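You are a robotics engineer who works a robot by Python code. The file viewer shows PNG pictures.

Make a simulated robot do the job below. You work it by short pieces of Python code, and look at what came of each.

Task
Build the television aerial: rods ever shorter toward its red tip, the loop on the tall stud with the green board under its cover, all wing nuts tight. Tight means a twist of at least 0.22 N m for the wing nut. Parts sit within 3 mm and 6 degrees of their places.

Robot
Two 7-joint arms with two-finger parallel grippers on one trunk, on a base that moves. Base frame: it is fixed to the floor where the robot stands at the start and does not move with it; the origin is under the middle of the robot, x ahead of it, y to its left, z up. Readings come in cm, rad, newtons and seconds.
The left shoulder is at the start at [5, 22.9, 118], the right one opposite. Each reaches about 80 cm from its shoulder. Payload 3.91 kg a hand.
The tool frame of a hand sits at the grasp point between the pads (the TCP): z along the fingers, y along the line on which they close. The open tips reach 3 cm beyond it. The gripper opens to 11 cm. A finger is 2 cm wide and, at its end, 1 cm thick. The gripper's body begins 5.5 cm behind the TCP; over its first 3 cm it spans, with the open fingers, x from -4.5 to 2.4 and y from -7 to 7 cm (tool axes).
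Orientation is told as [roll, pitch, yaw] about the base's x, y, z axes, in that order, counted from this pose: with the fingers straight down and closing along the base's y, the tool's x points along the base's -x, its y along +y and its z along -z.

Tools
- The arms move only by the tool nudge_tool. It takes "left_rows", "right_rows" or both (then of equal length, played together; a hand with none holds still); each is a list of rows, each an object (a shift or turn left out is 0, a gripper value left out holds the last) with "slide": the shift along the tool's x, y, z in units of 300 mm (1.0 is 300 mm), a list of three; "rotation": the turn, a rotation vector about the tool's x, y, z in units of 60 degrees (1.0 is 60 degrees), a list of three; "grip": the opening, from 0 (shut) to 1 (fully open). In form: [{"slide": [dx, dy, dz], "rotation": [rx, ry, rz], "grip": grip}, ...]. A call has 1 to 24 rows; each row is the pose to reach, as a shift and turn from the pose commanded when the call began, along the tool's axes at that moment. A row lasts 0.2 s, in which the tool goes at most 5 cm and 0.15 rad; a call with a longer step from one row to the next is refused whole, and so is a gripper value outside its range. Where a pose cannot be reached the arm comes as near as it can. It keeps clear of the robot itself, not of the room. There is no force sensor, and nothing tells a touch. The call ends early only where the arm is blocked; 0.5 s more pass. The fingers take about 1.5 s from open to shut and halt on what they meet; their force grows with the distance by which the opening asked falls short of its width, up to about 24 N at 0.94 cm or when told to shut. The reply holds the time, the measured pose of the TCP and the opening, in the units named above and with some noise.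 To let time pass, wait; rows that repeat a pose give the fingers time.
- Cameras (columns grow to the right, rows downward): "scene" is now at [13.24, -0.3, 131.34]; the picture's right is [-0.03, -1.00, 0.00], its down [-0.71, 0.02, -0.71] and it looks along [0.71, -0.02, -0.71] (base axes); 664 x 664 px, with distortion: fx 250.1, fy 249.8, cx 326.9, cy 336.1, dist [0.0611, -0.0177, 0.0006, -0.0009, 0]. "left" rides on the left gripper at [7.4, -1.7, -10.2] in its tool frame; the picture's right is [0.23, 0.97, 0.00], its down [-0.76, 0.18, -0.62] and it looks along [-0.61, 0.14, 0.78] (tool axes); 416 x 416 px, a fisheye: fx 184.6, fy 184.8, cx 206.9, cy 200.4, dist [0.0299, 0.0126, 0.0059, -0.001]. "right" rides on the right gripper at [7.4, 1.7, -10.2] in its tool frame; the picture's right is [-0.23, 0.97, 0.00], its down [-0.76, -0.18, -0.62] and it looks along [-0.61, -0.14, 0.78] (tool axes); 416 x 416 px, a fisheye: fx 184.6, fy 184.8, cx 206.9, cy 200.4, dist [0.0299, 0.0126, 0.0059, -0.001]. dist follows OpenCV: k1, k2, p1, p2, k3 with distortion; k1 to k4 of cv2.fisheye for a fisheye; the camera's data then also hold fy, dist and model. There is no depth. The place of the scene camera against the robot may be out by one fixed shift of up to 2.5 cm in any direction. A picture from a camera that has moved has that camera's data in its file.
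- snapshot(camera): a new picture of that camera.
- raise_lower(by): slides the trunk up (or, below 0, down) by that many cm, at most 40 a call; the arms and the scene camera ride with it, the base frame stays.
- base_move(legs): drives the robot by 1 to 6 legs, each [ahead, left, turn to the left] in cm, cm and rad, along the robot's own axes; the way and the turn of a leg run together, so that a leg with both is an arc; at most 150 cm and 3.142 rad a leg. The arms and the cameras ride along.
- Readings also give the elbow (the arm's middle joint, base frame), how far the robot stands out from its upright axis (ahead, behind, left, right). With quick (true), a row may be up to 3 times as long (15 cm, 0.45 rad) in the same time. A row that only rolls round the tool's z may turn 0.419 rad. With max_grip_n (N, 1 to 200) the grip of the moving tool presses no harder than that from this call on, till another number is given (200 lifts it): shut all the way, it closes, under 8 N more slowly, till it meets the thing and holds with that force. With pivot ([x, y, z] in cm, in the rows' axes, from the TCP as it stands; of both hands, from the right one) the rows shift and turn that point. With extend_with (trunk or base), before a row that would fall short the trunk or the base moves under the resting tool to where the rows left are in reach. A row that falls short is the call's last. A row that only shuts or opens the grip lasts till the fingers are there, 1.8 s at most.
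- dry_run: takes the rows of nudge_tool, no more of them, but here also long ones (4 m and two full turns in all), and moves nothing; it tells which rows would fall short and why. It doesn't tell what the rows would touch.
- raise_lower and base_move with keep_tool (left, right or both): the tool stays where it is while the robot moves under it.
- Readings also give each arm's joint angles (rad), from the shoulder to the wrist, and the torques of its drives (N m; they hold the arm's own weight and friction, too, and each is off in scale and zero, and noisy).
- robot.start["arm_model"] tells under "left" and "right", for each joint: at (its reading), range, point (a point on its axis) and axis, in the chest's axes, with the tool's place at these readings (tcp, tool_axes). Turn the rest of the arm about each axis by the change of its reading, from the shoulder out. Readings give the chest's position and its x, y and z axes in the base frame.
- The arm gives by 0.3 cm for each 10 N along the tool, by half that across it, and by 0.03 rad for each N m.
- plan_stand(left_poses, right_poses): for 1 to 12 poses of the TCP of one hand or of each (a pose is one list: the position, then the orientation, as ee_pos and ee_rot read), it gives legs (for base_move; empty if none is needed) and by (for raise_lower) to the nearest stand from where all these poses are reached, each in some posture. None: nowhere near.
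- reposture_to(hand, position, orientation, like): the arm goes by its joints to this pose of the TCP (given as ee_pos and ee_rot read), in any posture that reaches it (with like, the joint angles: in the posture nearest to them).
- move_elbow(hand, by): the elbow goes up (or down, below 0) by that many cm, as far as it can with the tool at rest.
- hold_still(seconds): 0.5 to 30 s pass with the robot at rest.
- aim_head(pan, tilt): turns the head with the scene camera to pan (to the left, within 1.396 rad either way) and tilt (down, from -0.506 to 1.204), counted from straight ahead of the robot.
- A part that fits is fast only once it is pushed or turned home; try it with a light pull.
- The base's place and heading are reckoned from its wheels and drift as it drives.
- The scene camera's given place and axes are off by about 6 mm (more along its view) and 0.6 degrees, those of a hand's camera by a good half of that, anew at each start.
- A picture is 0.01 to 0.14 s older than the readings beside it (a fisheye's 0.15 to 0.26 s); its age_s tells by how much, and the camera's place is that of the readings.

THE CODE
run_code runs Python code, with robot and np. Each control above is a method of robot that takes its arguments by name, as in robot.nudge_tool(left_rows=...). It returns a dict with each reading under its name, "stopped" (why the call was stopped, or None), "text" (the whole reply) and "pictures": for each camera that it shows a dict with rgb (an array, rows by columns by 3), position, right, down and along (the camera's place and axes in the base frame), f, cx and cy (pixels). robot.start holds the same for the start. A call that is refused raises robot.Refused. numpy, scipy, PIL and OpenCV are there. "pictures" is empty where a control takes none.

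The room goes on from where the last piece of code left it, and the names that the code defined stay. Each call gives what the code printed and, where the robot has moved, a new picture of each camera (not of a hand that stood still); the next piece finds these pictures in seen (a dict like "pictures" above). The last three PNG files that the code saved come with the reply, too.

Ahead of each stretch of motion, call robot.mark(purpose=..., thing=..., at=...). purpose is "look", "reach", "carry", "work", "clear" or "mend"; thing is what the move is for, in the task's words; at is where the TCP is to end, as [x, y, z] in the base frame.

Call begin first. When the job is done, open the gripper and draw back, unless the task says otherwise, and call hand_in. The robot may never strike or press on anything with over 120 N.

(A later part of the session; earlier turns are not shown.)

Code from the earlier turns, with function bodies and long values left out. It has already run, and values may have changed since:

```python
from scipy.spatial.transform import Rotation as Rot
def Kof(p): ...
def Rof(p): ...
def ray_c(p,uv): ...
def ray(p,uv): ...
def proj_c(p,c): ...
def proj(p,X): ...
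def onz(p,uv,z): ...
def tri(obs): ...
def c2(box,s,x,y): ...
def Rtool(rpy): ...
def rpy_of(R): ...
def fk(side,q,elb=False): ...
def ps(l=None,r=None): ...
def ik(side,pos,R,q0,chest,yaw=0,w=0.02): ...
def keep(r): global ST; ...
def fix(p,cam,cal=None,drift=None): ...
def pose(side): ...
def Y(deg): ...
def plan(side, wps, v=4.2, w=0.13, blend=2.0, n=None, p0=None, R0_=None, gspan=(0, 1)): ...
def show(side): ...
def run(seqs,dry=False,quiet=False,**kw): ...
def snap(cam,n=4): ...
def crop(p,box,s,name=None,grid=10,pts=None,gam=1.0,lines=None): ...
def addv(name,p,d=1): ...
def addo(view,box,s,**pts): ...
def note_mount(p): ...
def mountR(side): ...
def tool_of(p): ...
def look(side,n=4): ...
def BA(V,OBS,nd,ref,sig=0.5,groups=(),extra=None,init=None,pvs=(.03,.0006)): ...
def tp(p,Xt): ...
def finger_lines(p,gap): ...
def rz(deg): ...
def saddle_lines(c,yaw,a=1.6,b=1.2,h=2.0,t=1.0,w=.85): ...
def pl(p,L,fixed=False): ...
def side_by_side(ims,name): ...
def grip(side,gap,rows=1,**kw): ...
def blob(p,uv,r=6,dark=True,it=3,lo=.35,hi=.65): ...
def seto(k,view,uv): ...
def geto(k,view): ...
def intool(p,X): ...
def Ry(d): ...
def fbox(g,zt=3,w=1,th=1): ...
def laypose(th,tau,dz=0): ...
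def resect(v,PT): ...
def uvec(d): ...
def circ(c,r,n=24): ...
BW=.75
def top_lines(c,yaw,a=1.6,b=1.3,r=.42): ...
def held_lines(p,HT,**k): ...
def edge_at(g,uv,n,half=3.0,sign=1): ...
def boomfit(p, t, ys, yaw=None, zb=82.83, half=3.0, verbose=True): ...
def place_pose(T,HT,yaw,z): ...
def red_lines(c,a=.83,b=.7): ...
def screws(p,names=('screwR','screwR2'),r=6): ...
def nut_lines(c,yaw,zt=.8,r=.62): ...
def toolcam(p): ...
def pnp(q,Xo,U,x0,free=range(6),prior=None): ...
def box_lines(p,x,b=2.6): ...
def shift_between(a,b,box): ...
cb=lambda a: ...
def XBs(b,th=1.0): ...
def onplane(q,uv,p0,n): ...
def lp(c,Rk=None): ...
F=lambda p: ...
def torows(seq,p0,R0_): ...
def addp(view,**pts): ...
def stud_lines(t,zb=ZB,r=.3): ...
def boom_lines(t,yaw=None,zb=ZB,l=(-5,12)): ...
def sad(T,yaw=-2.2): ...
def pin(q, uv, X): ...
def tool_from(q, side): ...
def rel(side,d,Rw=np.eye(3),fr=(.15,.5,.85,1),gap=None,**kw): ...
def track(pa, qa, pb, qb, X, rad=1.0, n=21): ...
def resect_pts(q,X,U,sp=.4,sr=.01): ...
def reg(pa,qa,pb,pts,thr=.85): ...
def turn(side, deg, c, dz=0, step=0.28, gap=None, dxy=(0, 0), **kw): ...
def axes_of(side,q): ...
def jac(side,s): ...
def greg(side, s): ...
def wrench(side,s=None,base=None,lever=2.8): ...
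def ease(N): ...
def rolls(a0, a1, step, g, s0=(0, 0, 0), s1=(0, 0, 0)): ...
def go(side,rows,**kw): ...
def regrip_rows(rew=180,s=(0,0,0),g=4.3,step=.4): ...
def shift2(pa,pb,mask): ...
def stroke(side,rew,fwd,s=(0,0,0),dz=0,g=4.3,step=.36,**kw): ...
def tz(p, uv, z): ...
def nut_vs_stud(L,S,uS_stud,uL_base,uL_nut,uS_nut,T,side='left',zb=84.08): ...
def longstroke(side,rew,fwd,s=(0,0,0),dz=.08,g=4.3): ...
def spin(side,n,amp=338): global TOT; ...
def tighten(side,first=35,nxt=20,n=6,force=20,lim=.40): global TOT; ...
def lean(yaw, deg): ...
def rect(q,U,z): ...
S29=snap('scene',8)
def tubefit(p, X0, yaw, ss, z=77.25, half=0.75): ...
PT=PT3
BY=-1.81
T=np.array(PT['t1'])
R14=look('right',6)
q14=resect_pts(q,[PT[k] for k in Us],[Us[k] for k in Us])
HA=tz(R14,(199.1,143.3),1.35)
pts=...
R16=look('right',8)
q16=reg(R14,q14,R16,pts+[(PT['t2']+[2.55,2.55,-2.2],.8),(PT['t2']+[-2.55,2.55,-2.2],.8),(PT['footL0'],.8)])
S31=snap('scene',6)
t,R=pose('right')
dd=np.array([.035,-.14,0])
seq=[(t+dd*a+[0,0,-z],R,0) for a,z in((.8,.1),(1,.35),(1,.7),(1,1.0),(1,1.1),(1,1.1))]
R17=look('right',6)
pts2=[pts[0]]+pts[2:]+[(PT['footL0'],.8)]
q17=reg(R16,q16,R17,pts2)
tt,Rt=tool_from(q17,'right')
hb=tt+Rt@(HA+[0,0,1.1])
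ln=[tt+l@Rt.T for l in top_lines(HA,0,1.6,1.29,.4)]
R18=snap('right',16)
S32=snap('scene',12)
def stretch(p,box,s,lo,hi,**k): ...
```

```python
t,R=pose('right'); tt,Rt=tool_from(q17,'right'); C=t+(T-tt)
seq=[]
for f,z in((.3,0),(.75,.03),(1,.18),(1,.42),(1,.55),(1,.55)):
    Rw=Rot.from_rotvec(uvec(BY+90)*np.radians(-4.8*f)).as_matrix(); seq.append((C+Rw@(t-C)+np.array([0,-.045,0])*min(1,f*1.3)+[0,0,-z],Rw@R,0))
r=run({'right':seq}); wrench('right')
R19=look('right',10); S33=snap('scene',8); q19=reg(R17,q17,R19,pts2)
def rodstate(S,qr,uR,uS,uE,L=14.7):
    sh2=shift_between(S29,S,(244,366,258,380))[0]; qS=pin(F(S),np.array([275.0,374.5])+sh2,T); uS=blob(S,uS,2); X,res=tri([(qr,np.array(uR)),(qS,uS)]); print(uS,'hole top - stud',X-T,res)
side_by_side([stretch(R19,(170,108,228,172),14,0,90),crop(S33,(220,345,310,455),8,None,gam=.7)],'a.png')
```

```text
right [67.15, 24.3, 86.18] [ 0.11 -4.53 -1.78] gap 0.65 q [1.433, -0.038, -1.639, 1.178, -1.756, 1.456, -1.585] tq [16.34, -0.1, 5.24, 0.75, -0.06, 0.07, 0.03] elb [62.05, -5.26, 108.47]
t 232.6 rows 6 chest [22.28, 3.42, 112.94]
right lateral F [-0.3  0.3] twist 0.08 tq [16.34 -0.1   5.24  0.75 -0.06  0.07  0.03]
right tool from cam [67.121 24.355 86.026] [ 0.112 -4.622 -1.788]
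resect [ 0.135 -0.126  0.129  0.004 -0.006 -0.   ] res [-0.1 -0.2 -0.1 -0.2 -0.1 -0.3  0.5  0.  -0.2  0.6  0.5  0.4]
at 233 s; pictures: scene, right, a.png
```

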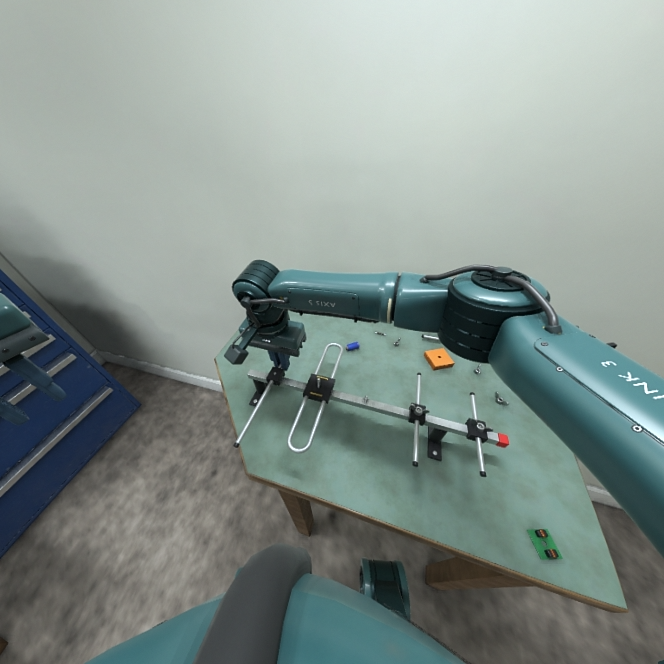

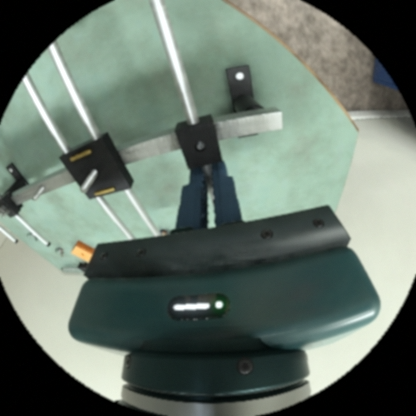

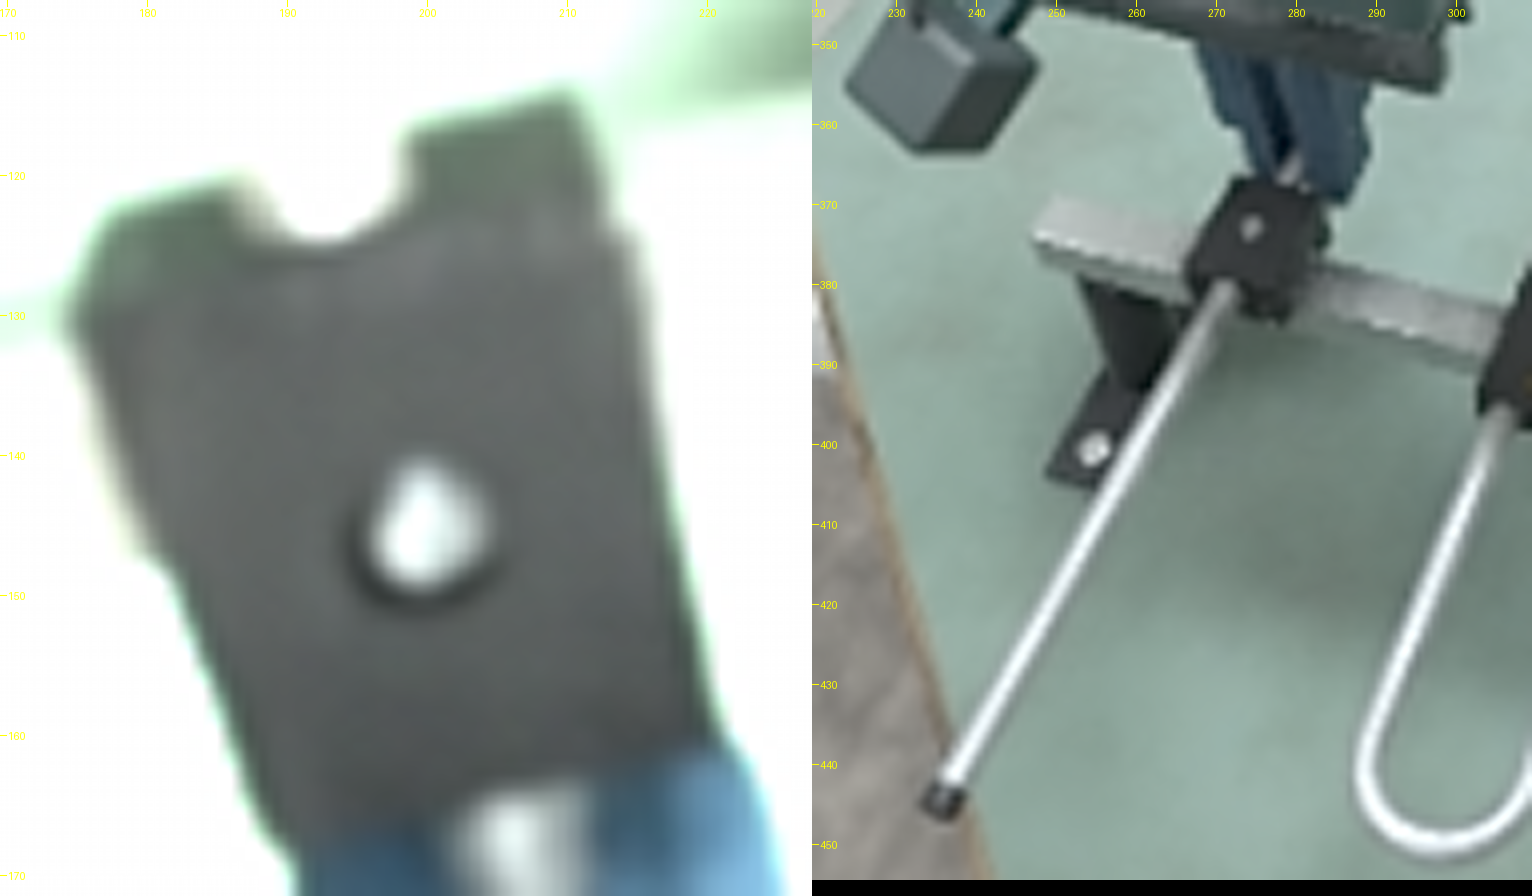

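```python
t,R=pose('right')
seq=[(t+[0,0,-z],R,0) for z in (.2,.5,.68,.72)]
r=run({'right':seq}); wrench('right')
R20=look('right',6)
side_by_side([stretch(R19,(170,108,228,172),14,0,140),stretch(R20,(170,108,228,172),14,0,140)],'a.png')
```

```text
right [67.2, 24.14, 85.46] [ 0.23 -4.64 -1.83] gap 0.65 q [1.424, -0.038, -1.646, 1.176, -1.763, 1.445, -1.583] tq [14.27, -0.65, 4.2, 1.09, 0.17, 0.04, -0.06] elb [62.08, -5.64, 108.34]
t 233.7 rows 4 chest [22.28, 3.41, 112.94]
right lateral F [0.8 0.1] twist -0.01 tq [14.27 -0.65  4.2   1.09  0.17  0.04 -0.06]
right tool from cam [67.238 24.366 85.438] [ 0.253 -4.663 -1.819]
at 234 s; pictures: scene, right, a.png
```

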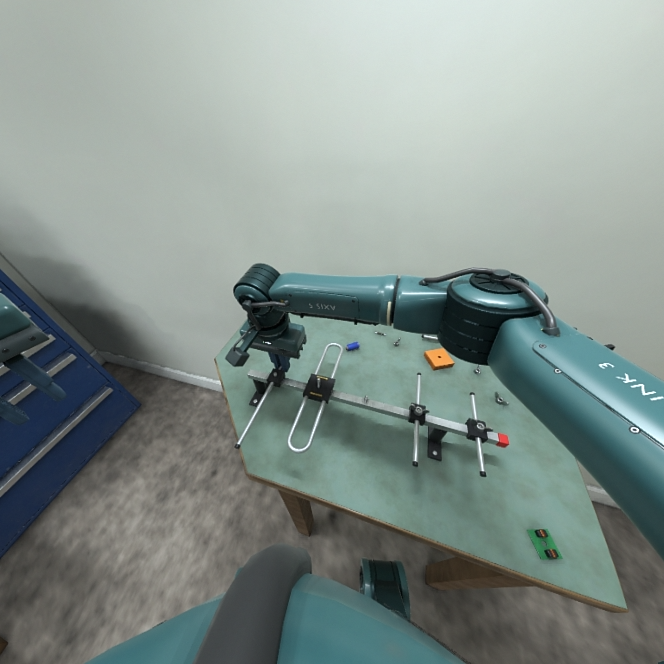

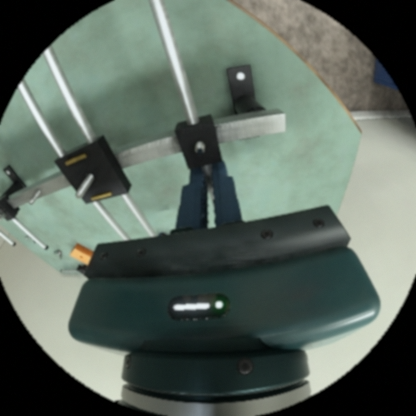

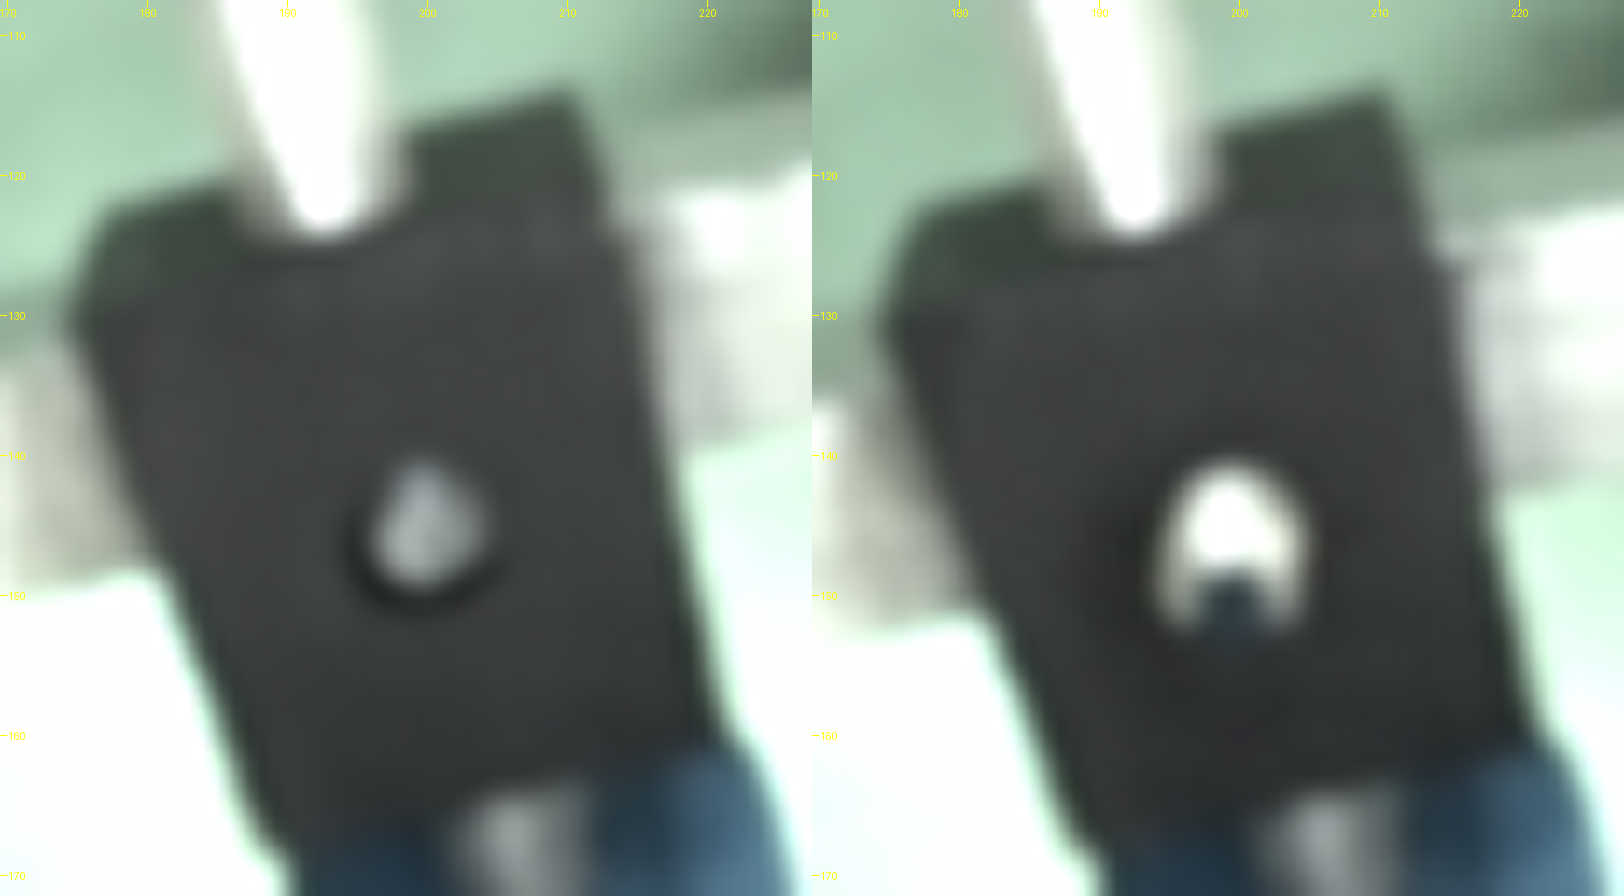

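```python
robot.mark(purpose='clear',thing='longest rod',at=[67.5,24,91])
grip('right',2.6)
t,R=pose('right'); RB=lean(-90.2,-12); GB=np.array([91.07,-20.84,77.23]); gB=GB-2.22*RB[:,2]; print(gB)
robot.mark(purpose='reach',thing='second longest rod',at=gB.round(1).tolist())
seq=plan('right',[(t+[0,0,5.5],Y(-2),2.6),([71,17,92],lean(-12,-2),2.6),([84.5,-15,90],lean(-88,-11),2.6),(gB-7*RB[:,2],RB,2.6),(gB-3.8*RB[:,2],RB,2.6)],v=4.3,w=.14,blend=1.6)
print(np.array([np.r_[s[0],np.degrees(rpy_of(s[1]))] for s in seq]).round(1))
r=run({'right':seq},dry=True)
if 'every row' in r['text']:
    r=run({'right':seq+[seq[-1]]})
    R21=look('right',6); S34=snap('scene',6)
    ln=top_lines(PT['Bh'],-90.2,1.6,1.29,.4)+[[PT['B0'],PT['B1']]]
    crop(R21,(140,60,290,220),6,'a.png',gam=.9,lines=pl(R21,ln))
```

```text
right [67.19, 24.23, 85.4] [ 0.23 -4.64 -1.83] gap 2.63 q [1.422, -0.038, -1.648, 1.176, -1.765, 1.443, -1.583] tq [15.59, -1.19, 5.18, 0.13, -0.07, 0.05, -0.08] elb [62.1, -5.55, 108.44]
[ 90.608 -20.838  79.401]
[[ 67.2  24.2  86.4   0.2  -3.8  -1.9]
 [ 67.3  24.1  89.4   0.1  -1.1  -2. ]
 [ 68.5  21.8  91.2   0.7  -0.   -5.4]
 [ 70.4  18.2  91.8   1.7  -0.  -10.4]
 [ 71.9  14.8  91.9   2.5  -0.4 -17.2]
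 [ 73.3  11.6  91.7   3.4  -0.9 -24.9]
 [ 74.7   8.3  91.5   4.3  -1.2 -32.6]
 [ 76.    5.1  91.3   5.3  -1.4 -40.3]
 [ 77.4   1.9  91.1   6.2  -1.5 -48. ]
 [ 78.8  -1.4  90.9   7.2  -1.5 -55.7]
 [ 80.1  -4.6  90.6   8.2  -1.4 -63.3]
 [ 81.5  -7.8  90.4   9.1  -1.1 -71. ]
 [ 82.8 -11.1  90.2  10.   -0.7 -78.7]
 [ 84.3 -14.3  89.9  10.8  -0.1 -86.4]
 [ 86.3 -17.3  88.5  11.4  -0.  -88.9]
 [ 88.5 -20.   86.5  11.9  -0.  -90. ]
 [ 89.6 -20.8  84.1  12.    0.  -90.2]
 [ 89.8 -20.8  83.1  12.    0.  -90.2]]
18 every row is in reach
right [89.77, -20.97, 83.16] [ 12.03  -0.11 -90.07] gap 2.63 q [1.297, 0.908, -1.497, 1.136, -1.777, 1.192, -1.016] tq [14.91, 3.0, 5.08, 0.75, -0.19, -0.09, 0.01] elb [59.46, -33.68, 107.85]
t 238.3 rows 19 chest [22.28, 3.23, 113.34]
right tool from cam [ 89.792 -20.884  83.115] [ 12.013  -0.073 -90.145]
at 238 s; pictures: scene, right, a.png
```

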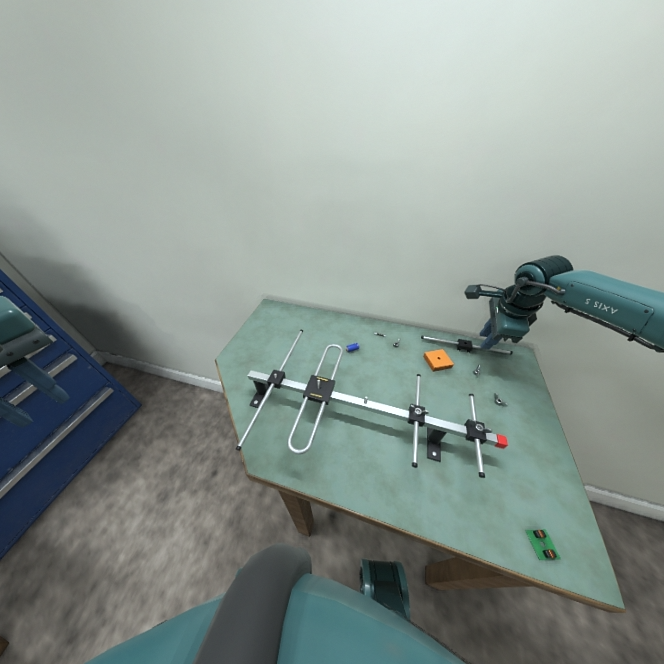

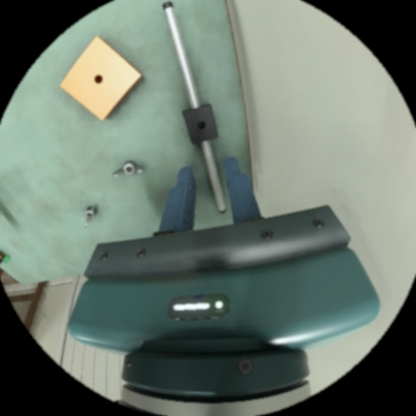

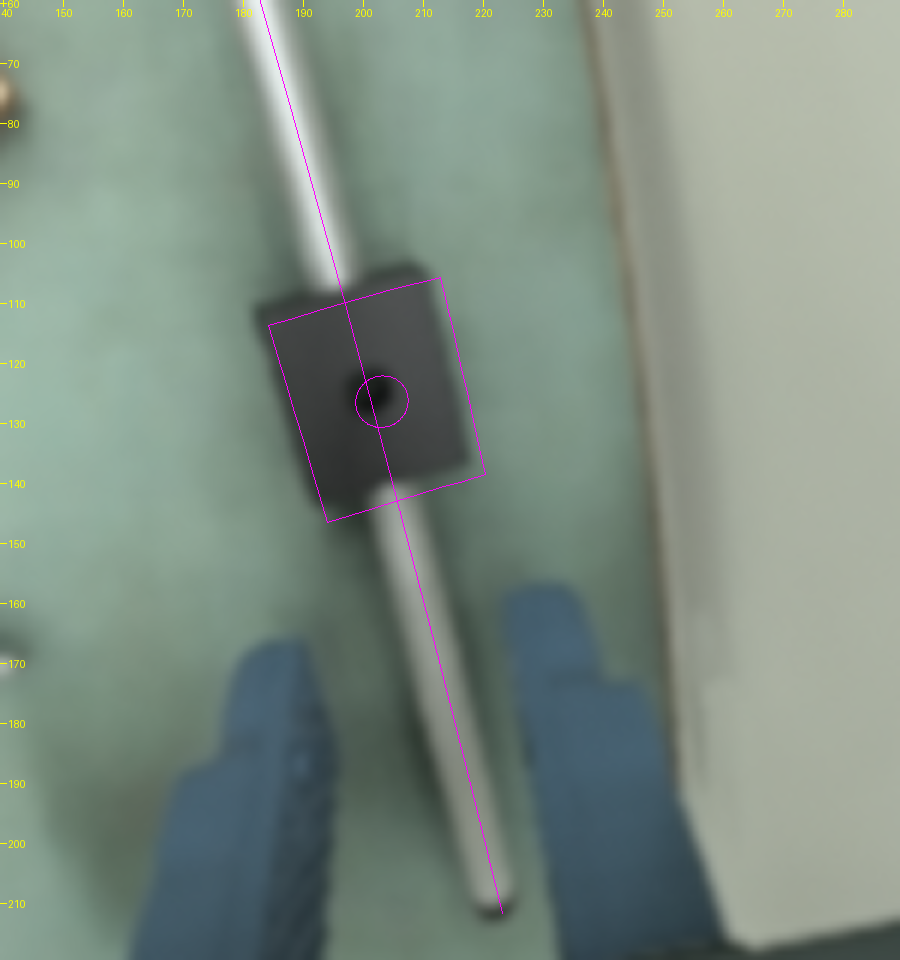

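```python
q=F(R21); hB=onz(q,(201.3,124.7),77.78); e0=onz(q,(167.5,5.5),77.25); e1=onz(q,(221.7,211.3),77.25); print(hB,e0,e1,np.degrees(np.arctan2(*(e1-e0)[1::-1])),(e0+e1)/2)
print('edge',[onz(q,u,75.9).round(1) for u in((237.5,62),(246,125),(251,175))])
yb,off=tubefit(R21,hB,-90.2,[-9,-7,-5,-3,3.5,5,7,9])
a=crop(R21,(50,25,155,130),8,None,gam=1.3); b=crop(R21,(70,145,160,235),9,None,gam=.9); side_by_side([a,b],'a.png')
```

```text
[ 90.996 -17.224  77.78 ] [91.079 -6.492 77.25 ] [ 90.817 -28.167  77.25 ] -90.69145495412813 [ 90.948 -17.329  77.25 ]
edge [array([ 96.1, -12.5,  75.9]), array([ 95.8, -19. ,  75.9]), array([ 95.6, -25.3,  75.9])]
[[-9.   -7.   -5.   -3.    3.5   5.    7.    9.  ]
 [-0.   -0.02  0.02 -0.01 -0.03 -0.04 -0.04 -0.07]] yaw -90.39262188586777 off -0.025033839764243355
at 238 s; pictures: a.png
```

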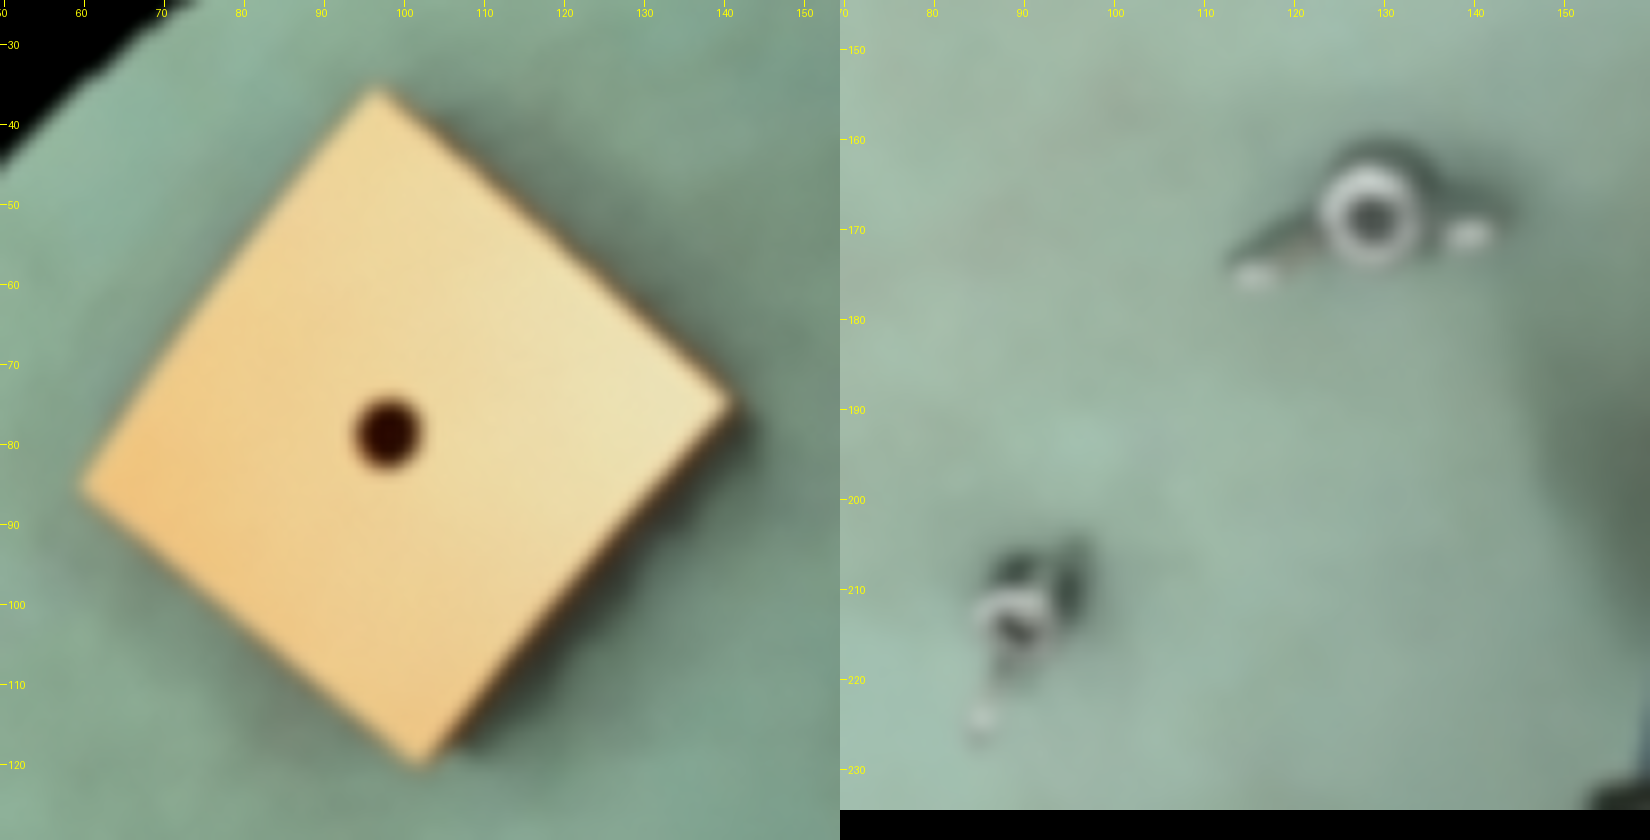

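```python
PC=rect(q,[(96.3,34.5),(142,74.8),(101.5,121),(58.8,85.3)],77.54); print(onz(q,(98,78.7),77.54))
w0=onz(q,(115.3,175.2),77.42);w1=onz(q,(139.2,170.4),77.42); print('n6',onz(q,(128.3,168.3),76.68),(w0+w1)/2,np.degrees(np.arctan2(*(w1-w0)[1::-1])))
RB=lean(-90.45,-12); GB=hB+3.45*uvec(-90.45)+[-.025,0,0]; GB[2]=77.23; gB=GB-2.2*RB[:,2]; print(gB)
seq=plan('right',[(gB-2*RB[:,2],RB,2.4),(gB,RB,2.2)],v=1.8,blend=.5)
r=run({'right':seq+[seq[-1]]}); wrench('right')
R22=look('right',6); q=F(R22); u=blob(R22,proj(q,hB),6); h2=onz(q,u,77.78); print(u,h2,intool(R22,h2),intool(R22,h2+3.45*uvec(-90.45)-[0,0,.55]))
crop(R22,(150,90,270,220),7,'a.png',gam=.9,lines=finger_lines(R22,2.2)+pl(R22,top_lines(h2,-90.45,1.6,1.29,.4)))
```

```text
ctr [ 84.   -10.38  77.54] sides [5.2  5.22 5.12 5.17] dirs [ -62.8 -153.9  116.6   27. ]
[ 84.001 -10.386  77.54 ]
n6 [ 82.869 -19.269  76.68 ] [ 82.803 -19.391  77.42 ] -10.356696926161442
[ 90.486 -20.67   79.382]
right [90.74, -20.49, 79.41] [ 11.86   0.06 -90.58] gap 2.23 q [1.237, 0.827, -1.499, 1.0, -1.773, 1.119, -1.056] tq [14.9, 2.79, 4.34, 0.69, -0.08, -0.07, 0.0] elb [60.12, -31.7, 106.37]
t 240.1 rows 6 chest [22.26, 3.23, 113.34]
right lateral F [-0.5  0.2] twist 0.05 tq [14.9   2.79  4.34  0.69 -0.08 -0.07  0.  ]
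right tool from cam [ 90.75  -20.369  79.305] [ 11.847  -0.081 -90.621]
[199.901 146.362] [ 91.028 -17.214  77.78 ] [ 3.159 -0.073  1.538] [-0.29  -0.177  2.083]
at 240 s; pictures: scene, right, a.png
```

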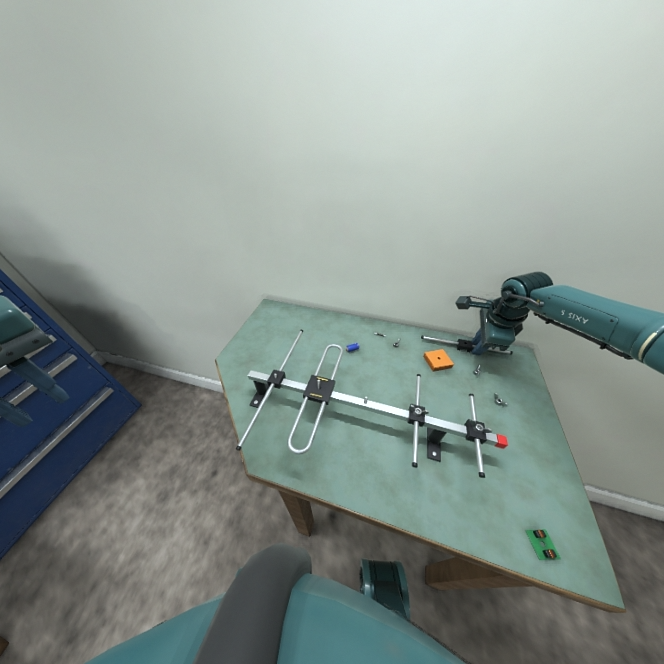

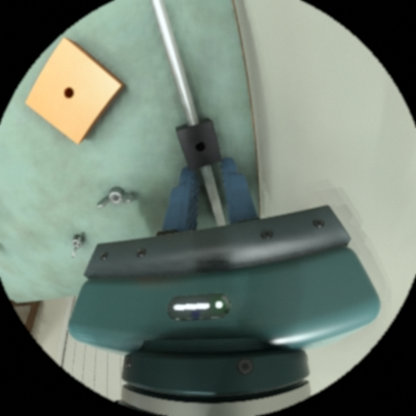

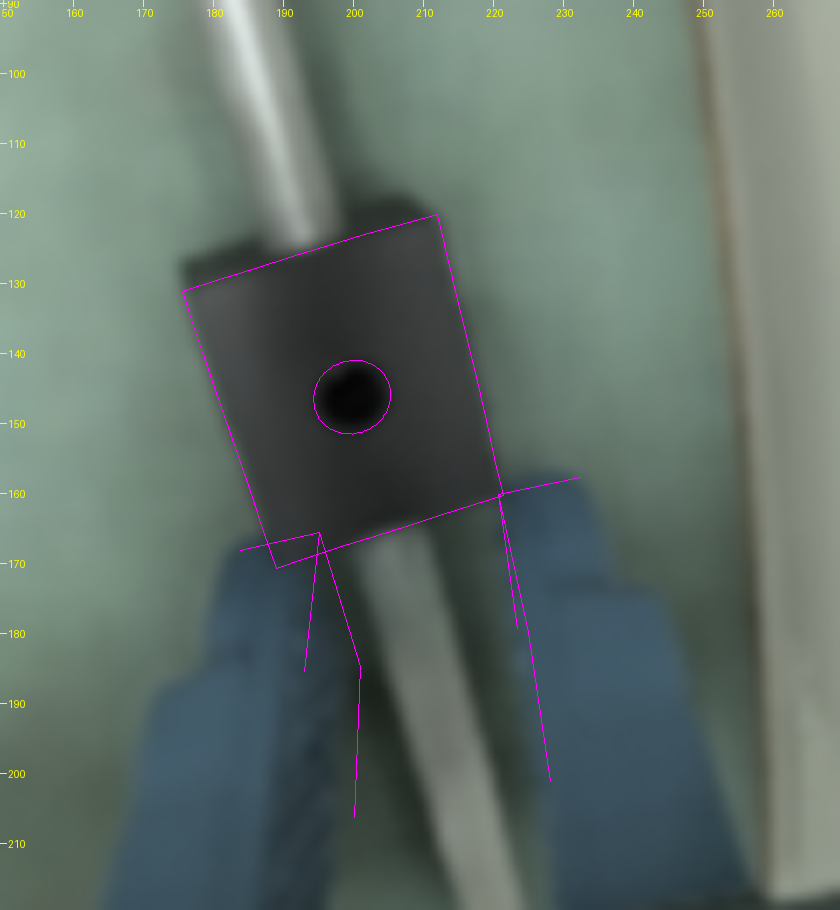

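```python
s=[-.22/30,-.17/30,.03/30]
go('right',[{'slide':s,'rotation':[0,0,0],'grip':2.2/11},{'slide':s,'rotation':[0,0,0],'grip':0.}]); wrench('right')
R23=look('right',6); uB=blob(R23,(201,144),6); HB=tz(R23,uB,1.55); print(uB,HB)
assert .5<ST['right_finger_gap']<.9
crop(R23,(150,90,270,220),7,'a.png',gam=.8,lines=pl(R23,top_lines(tp(R23,HB),-90.45,1.6,1.29,.4)))
T=np.array(PT['t3']); t,R=pose('right'); RP=lean(BY,-12); pB=T+[0,0,1.75]-RP@HB; print(pB)
seq=plan('right',[(t+[-.8,0,5],RB,0),([86.5,-19,90.5],lean(-88,-12),0),(pB+[1.5,-2,4],lean(BY-5,-12),0),(pB+[0,0,2],RP,0),(pB,RP,0)],v=3.8,w=.135,blend=1.3)
print(np.array([np.r_[s[0],np.degrees(rpy_of(s[1]))] for s in seq]).round(1)); r=run({'right':seq},dry=True)
```

```text
right [90.57, -20.63, 79.25] [ 11.86  -0.06 -90.58] gap 0.63 q [1.234, 0.836, -1.501, 1.012, -1.775, 1.115, -1.051] tq [14.58, 2.65, 4.29, 0.28, -0.05, -0.16, -0.03] elb [60.11, -31.79, 106.01]
t 241.0 fk [ 58.552 -42.496 -34.06 ] rows 2
right lateral F [-0.8 -0.1] twist 0.02 tq [14.58  2.65  4.29  0.28 -0.05 -0.16 -0.03]
right tool from cam [ 90.648 -20.59   79.249] [ 11.925  -0.032 -90.672]
[200.25  143.464] [3.365 0.005 1.55 ]
[66.796  5.07  87.939]
[[ 90.5 -20.6  80.1  11.9  -0.  -90.6]
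 [ 90.1 -20.6  82.8  12.   -0.  -90.5]
 [ 88.9 -20.1  86.1  12.    0.  -89.7]
 [ 87.2 -19.3  89.1  12.    0.  -88.5]
 [ 85.6 -17.9  90.5  12.    0.  -83.9]
 [ 83.9 -15.9  90.7  12.    0.  -76.6]
 [ 82.3 -13.9  90.8  12.    0.  -69.3]
 [ 80.7 -11.9  91.   12.    0.  -62. ]
 [ 79.   -9.9  91.1  12.    0.  -54.7]
 [ 77.4  -8.   91.2  12.    0.  -47.4]
 [ 75.7  -6.   91.3  12.    0.  -40.1]
 [ 74.1  -4.   91.5  12.    0.  -32.7]
 [ 72.5  -2.   91.6  12.    0.  -25.4]
 [ 70.8  -0.   91.7  12.    0.  -18.1]
 [ 69.2   2.   91.8  12.   -0.  -10.8]
 [ 67.6   4.   90.9  12.    0.   -4.3]
 [ 66.9   5.   88.8  12.    0.   -1.8]
 [ 66.8   5.1  87.9  12.    0.   -1.8]]
18 every row is in reach
at 241 s; pictures: scene, right, a.png
```

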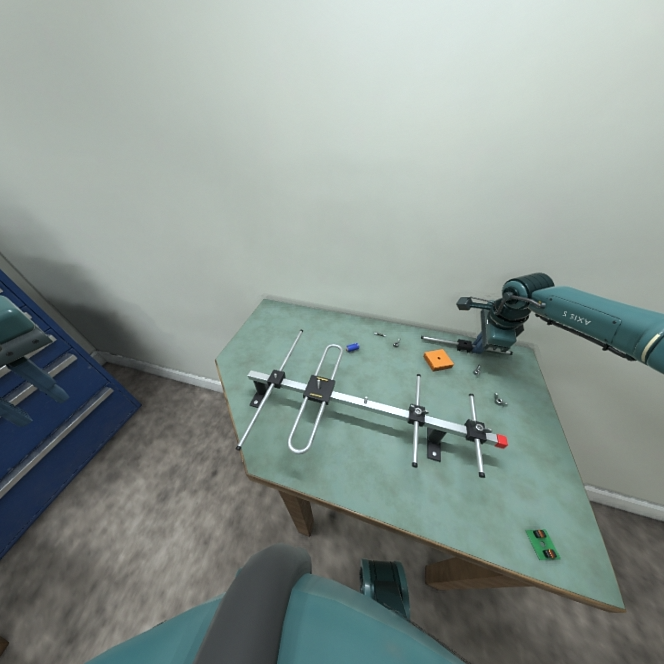

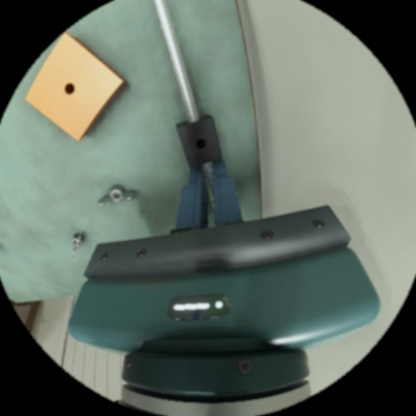

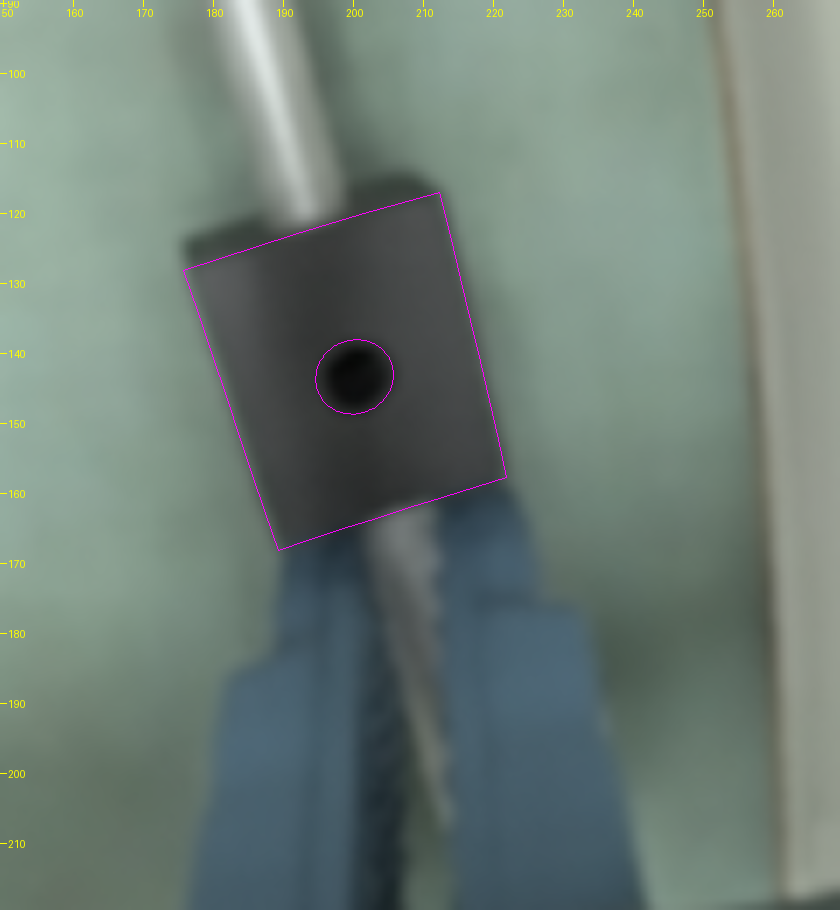

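```python
robot.mark(purpose='carry',thing='second longest rod',at=[pB[0],pB[1],85.6])
r=run({'right':seq+[seq[-1]]})
R24=look('right',8); S35=snap('scene',8); q=F(R24)
ln=top_lines(tp(R24,HB),BY,1.6,1.29,.4)+[circ(T,.3),circ(PT['t2'],.3),circ(PT['t4'],.3)]+top_lines([PT['t2'][0],PT['t2'][1],84.05],BY,2.56,2.56,.4)
crop(R24,(80,60,330,200),6,'a.png',gam=.8,lines=pl(R24,ln))
side_by_side([stretch(R24,(170,108,228,172),14,0,140),crop(S35,(340,370,395,425),15,None,gam=.7)],'b.png')
```

```text
right [66.55, 4.96, 87.85] [12.38 -0.11 -1.6 ] gap 0.63 q [1.384, 0.735, -1.553, 1.937, -1.73, 1.302, -1.621] tq [12.47, 1.03, 5.62, 1.26, -0.02, -0.29, 0.02] elb [62.16, -28.97, 108.42]
t 245.0 rows 19 chest [22.38, 3.5, 112.9]
right tool from cam [66.435  4.903 87.851] [12.406 -0.018 -1.609]
at 245 s; pictures: scene, right, a.png, b.png
```

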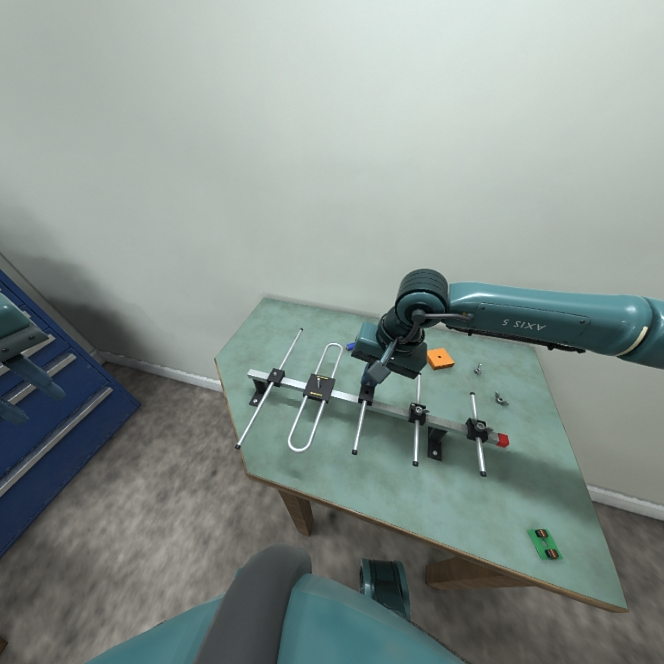

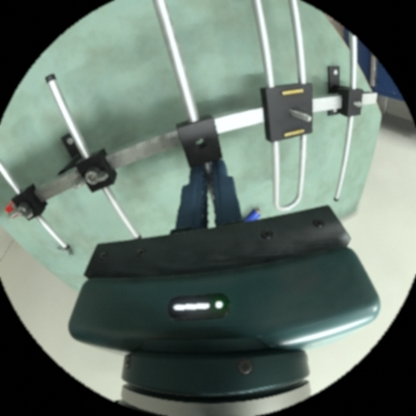

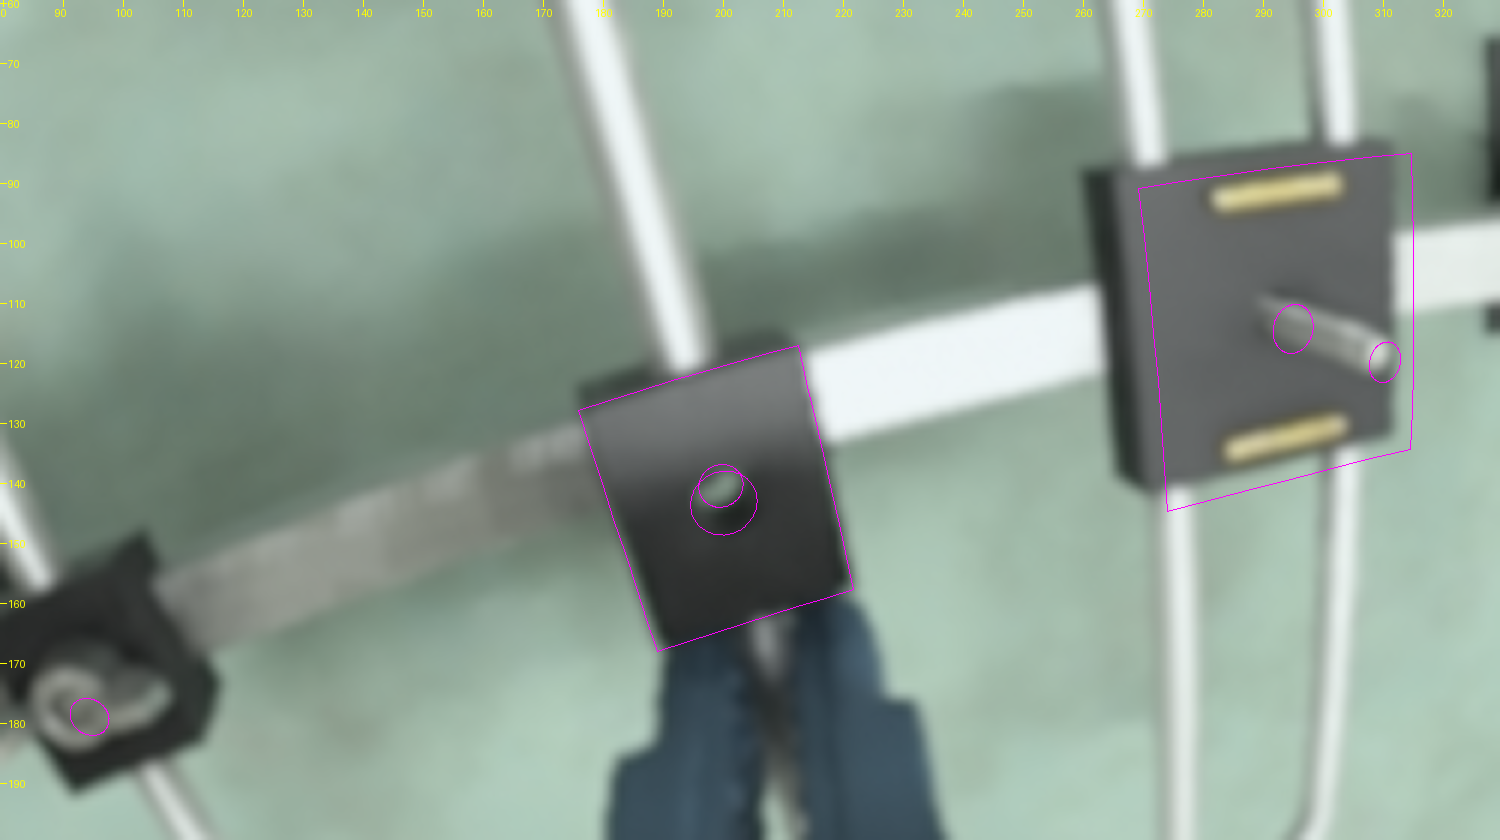

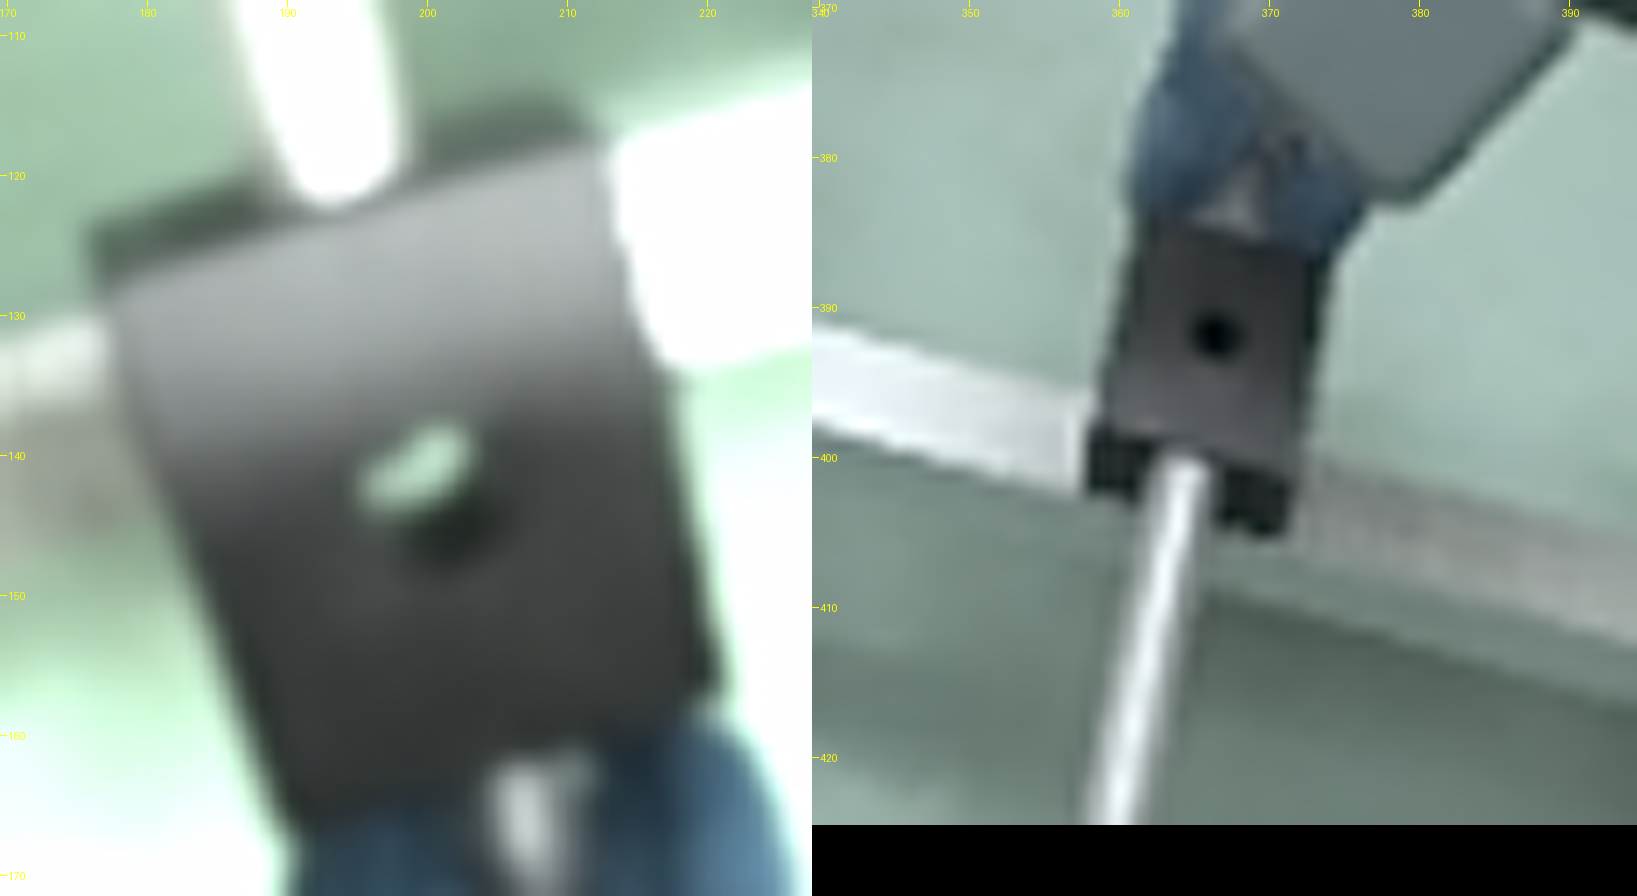

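```python
def boom_res(p,q,t,ys,zb=82.96,half=3.):
    # edge pixels of the boom's top, as (pixel, side)
    g=p['rgb'].mean(2); c=np.array([t[0],t[1],zb]); out=[]
    for y in ys:
        o=[]
        for s in(-1,1):
            X=c+np.array([[s*BW,y,0],[s*BW+.1,y,0],[s*BW,y+.1,0]])@rz(BY).T; U=proj(q,X); tn=U[2]-U[0]; n=np.array([-tn[1],tn[0]]); n/=np.linalg.norm(n); k=(U[1]-U[0])@n/.1
            if k<0:n=-n;k=-k
            e=edge_at(g,U[0],n,half,-s); o.append(np.nan if e is None else e[0]/k)
        out.append([y]+o+[np.mean(o)])
    print(np.array(out).T.round(2))
t2=PT['t2']; Xs=[];Us=[]
for X_,rad in [(t2+[2.03,0,-2],1.5),(t2+[-2.03,0,-2],1.5),(PT['screwL'],1.)]:
    u_,s_=track(R14,q14,R24,q,X_,rad); print(u_,s_); Xs.append(X_);Us.append(u_)
a=crop(R24,(285,100,325,135),14,None,gam=.8); b=crop(R24,(75,160,115,195),14,None,gam=.8); c=crop(R24,(340,85,380,120),14,None,gam=.8); side_by_side([a,b,c],'a.png')
```

```text
[289.858 134.127] 0.8790036305796347
[284.752  92.437] 0.8879676320823608
[334.955  71.877] 0.9176208821592385
at 245 s; pictures: a.png
```

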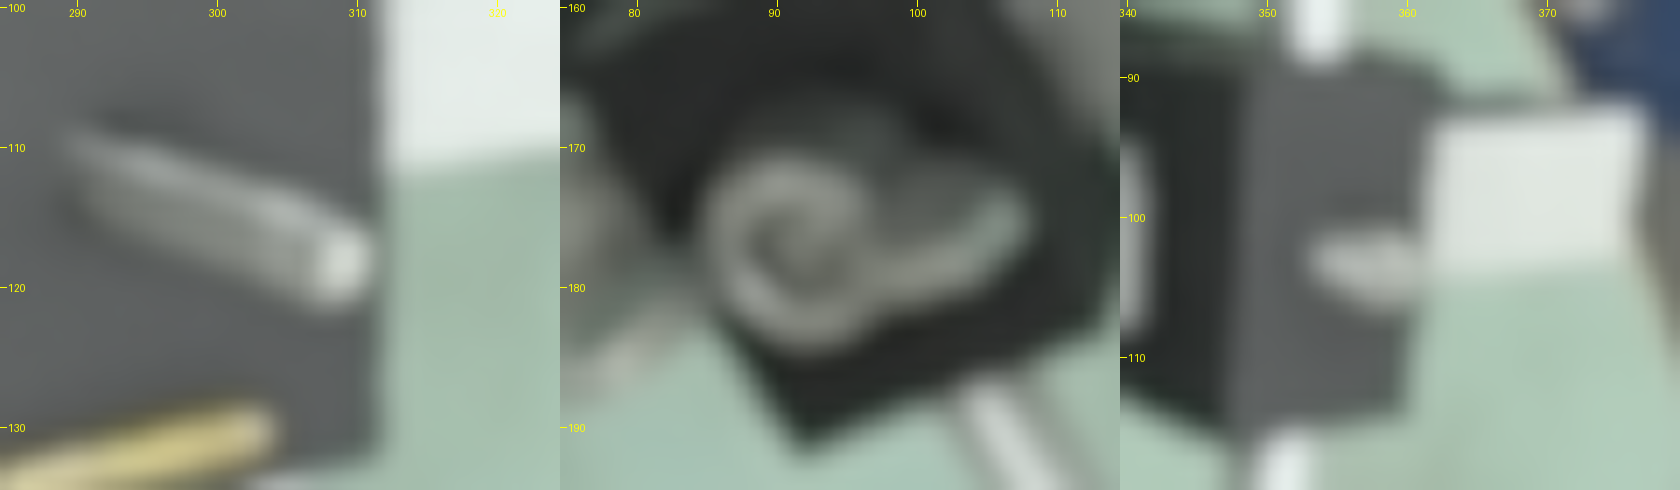

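```python
Xs=[PT['t2'],PT['t4']+[0,0,.17],PT['t1'],PT['screwL'],PT['boomE0'],PT['screwR']]; Us=[(308.5,118.3),(91.3,177.5),(359.3,103.9),blob(R24,(335,72),3,False),(377,92),blob(R24,(68.5,141.5),3,False)]
q24=resect_pts(q,Xs,Us); boom_res(R24,q24,T,[-6,-4,-2.5,2.2,3,4,5.5])
tt,Rt=tool_from(q24,'right'); HB=tz(R24,(200.2,143.3),1.55); ht=tt+Rt@HB; print(tt,np.degrees(rpy_of(Rt)),'hole top - stud',ht-T)
sh=shift_between(S29,S35,(284,395,325,455))[0]; sh2=shift_between(S29,S35,(400,425,445,470))[0]; print(sh,sh2)
u3=blob(S29,(365.5,397.3),2,False); print(u3)
qS=pin(F(S35),np.array([365.5,397.3])+(sh+sh2)/2,T); print(tri([(q24,np.array((200.2,143.3))),(qS,blob(S35,(366.5,391.8),2))])[0]-T)
side_by_side([stretch(R24,(185,125,215,155),26,0,140,lines=pl(q24,[circ(T,.3),circ(ht,.4),circ(ht-[0,0,1.1],.4)],True)),crop(S29,(355,388,377,410),35,None)],'a.png')
```

```text
resect [ 0.129  0.016  0.104  0.005 -0.006  0.004] res [-0.4 -0.5  0.4  0.1  0.3 -0.2 -0.   0.1  0.1  0.7 -0.4  0. ]
[[-6.   -4.   -2.5   2.2   3.    4.    5.5 ]
 [ 0.   -0.02 -0.01 -0.01 -0.02 -0.04 -0.05]
 [-0.1  -0.08  0.03 -0.08 -0.07 -0.06 -0.07]
 [-0.05 -0.05  0.01 -0.05 -0.05 -0.05 -0.06]]
[66.63   5.009 88.009] [12.709 -0.377 -1.362] hole top - stud [-0.173 -0.069  1.802]
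[-0.215 -1.088] [ 0.66  -0.741]
[365.767 396.692]
[-0.102 -0.022  1.649]
at 245 s; pictures: a.png
```

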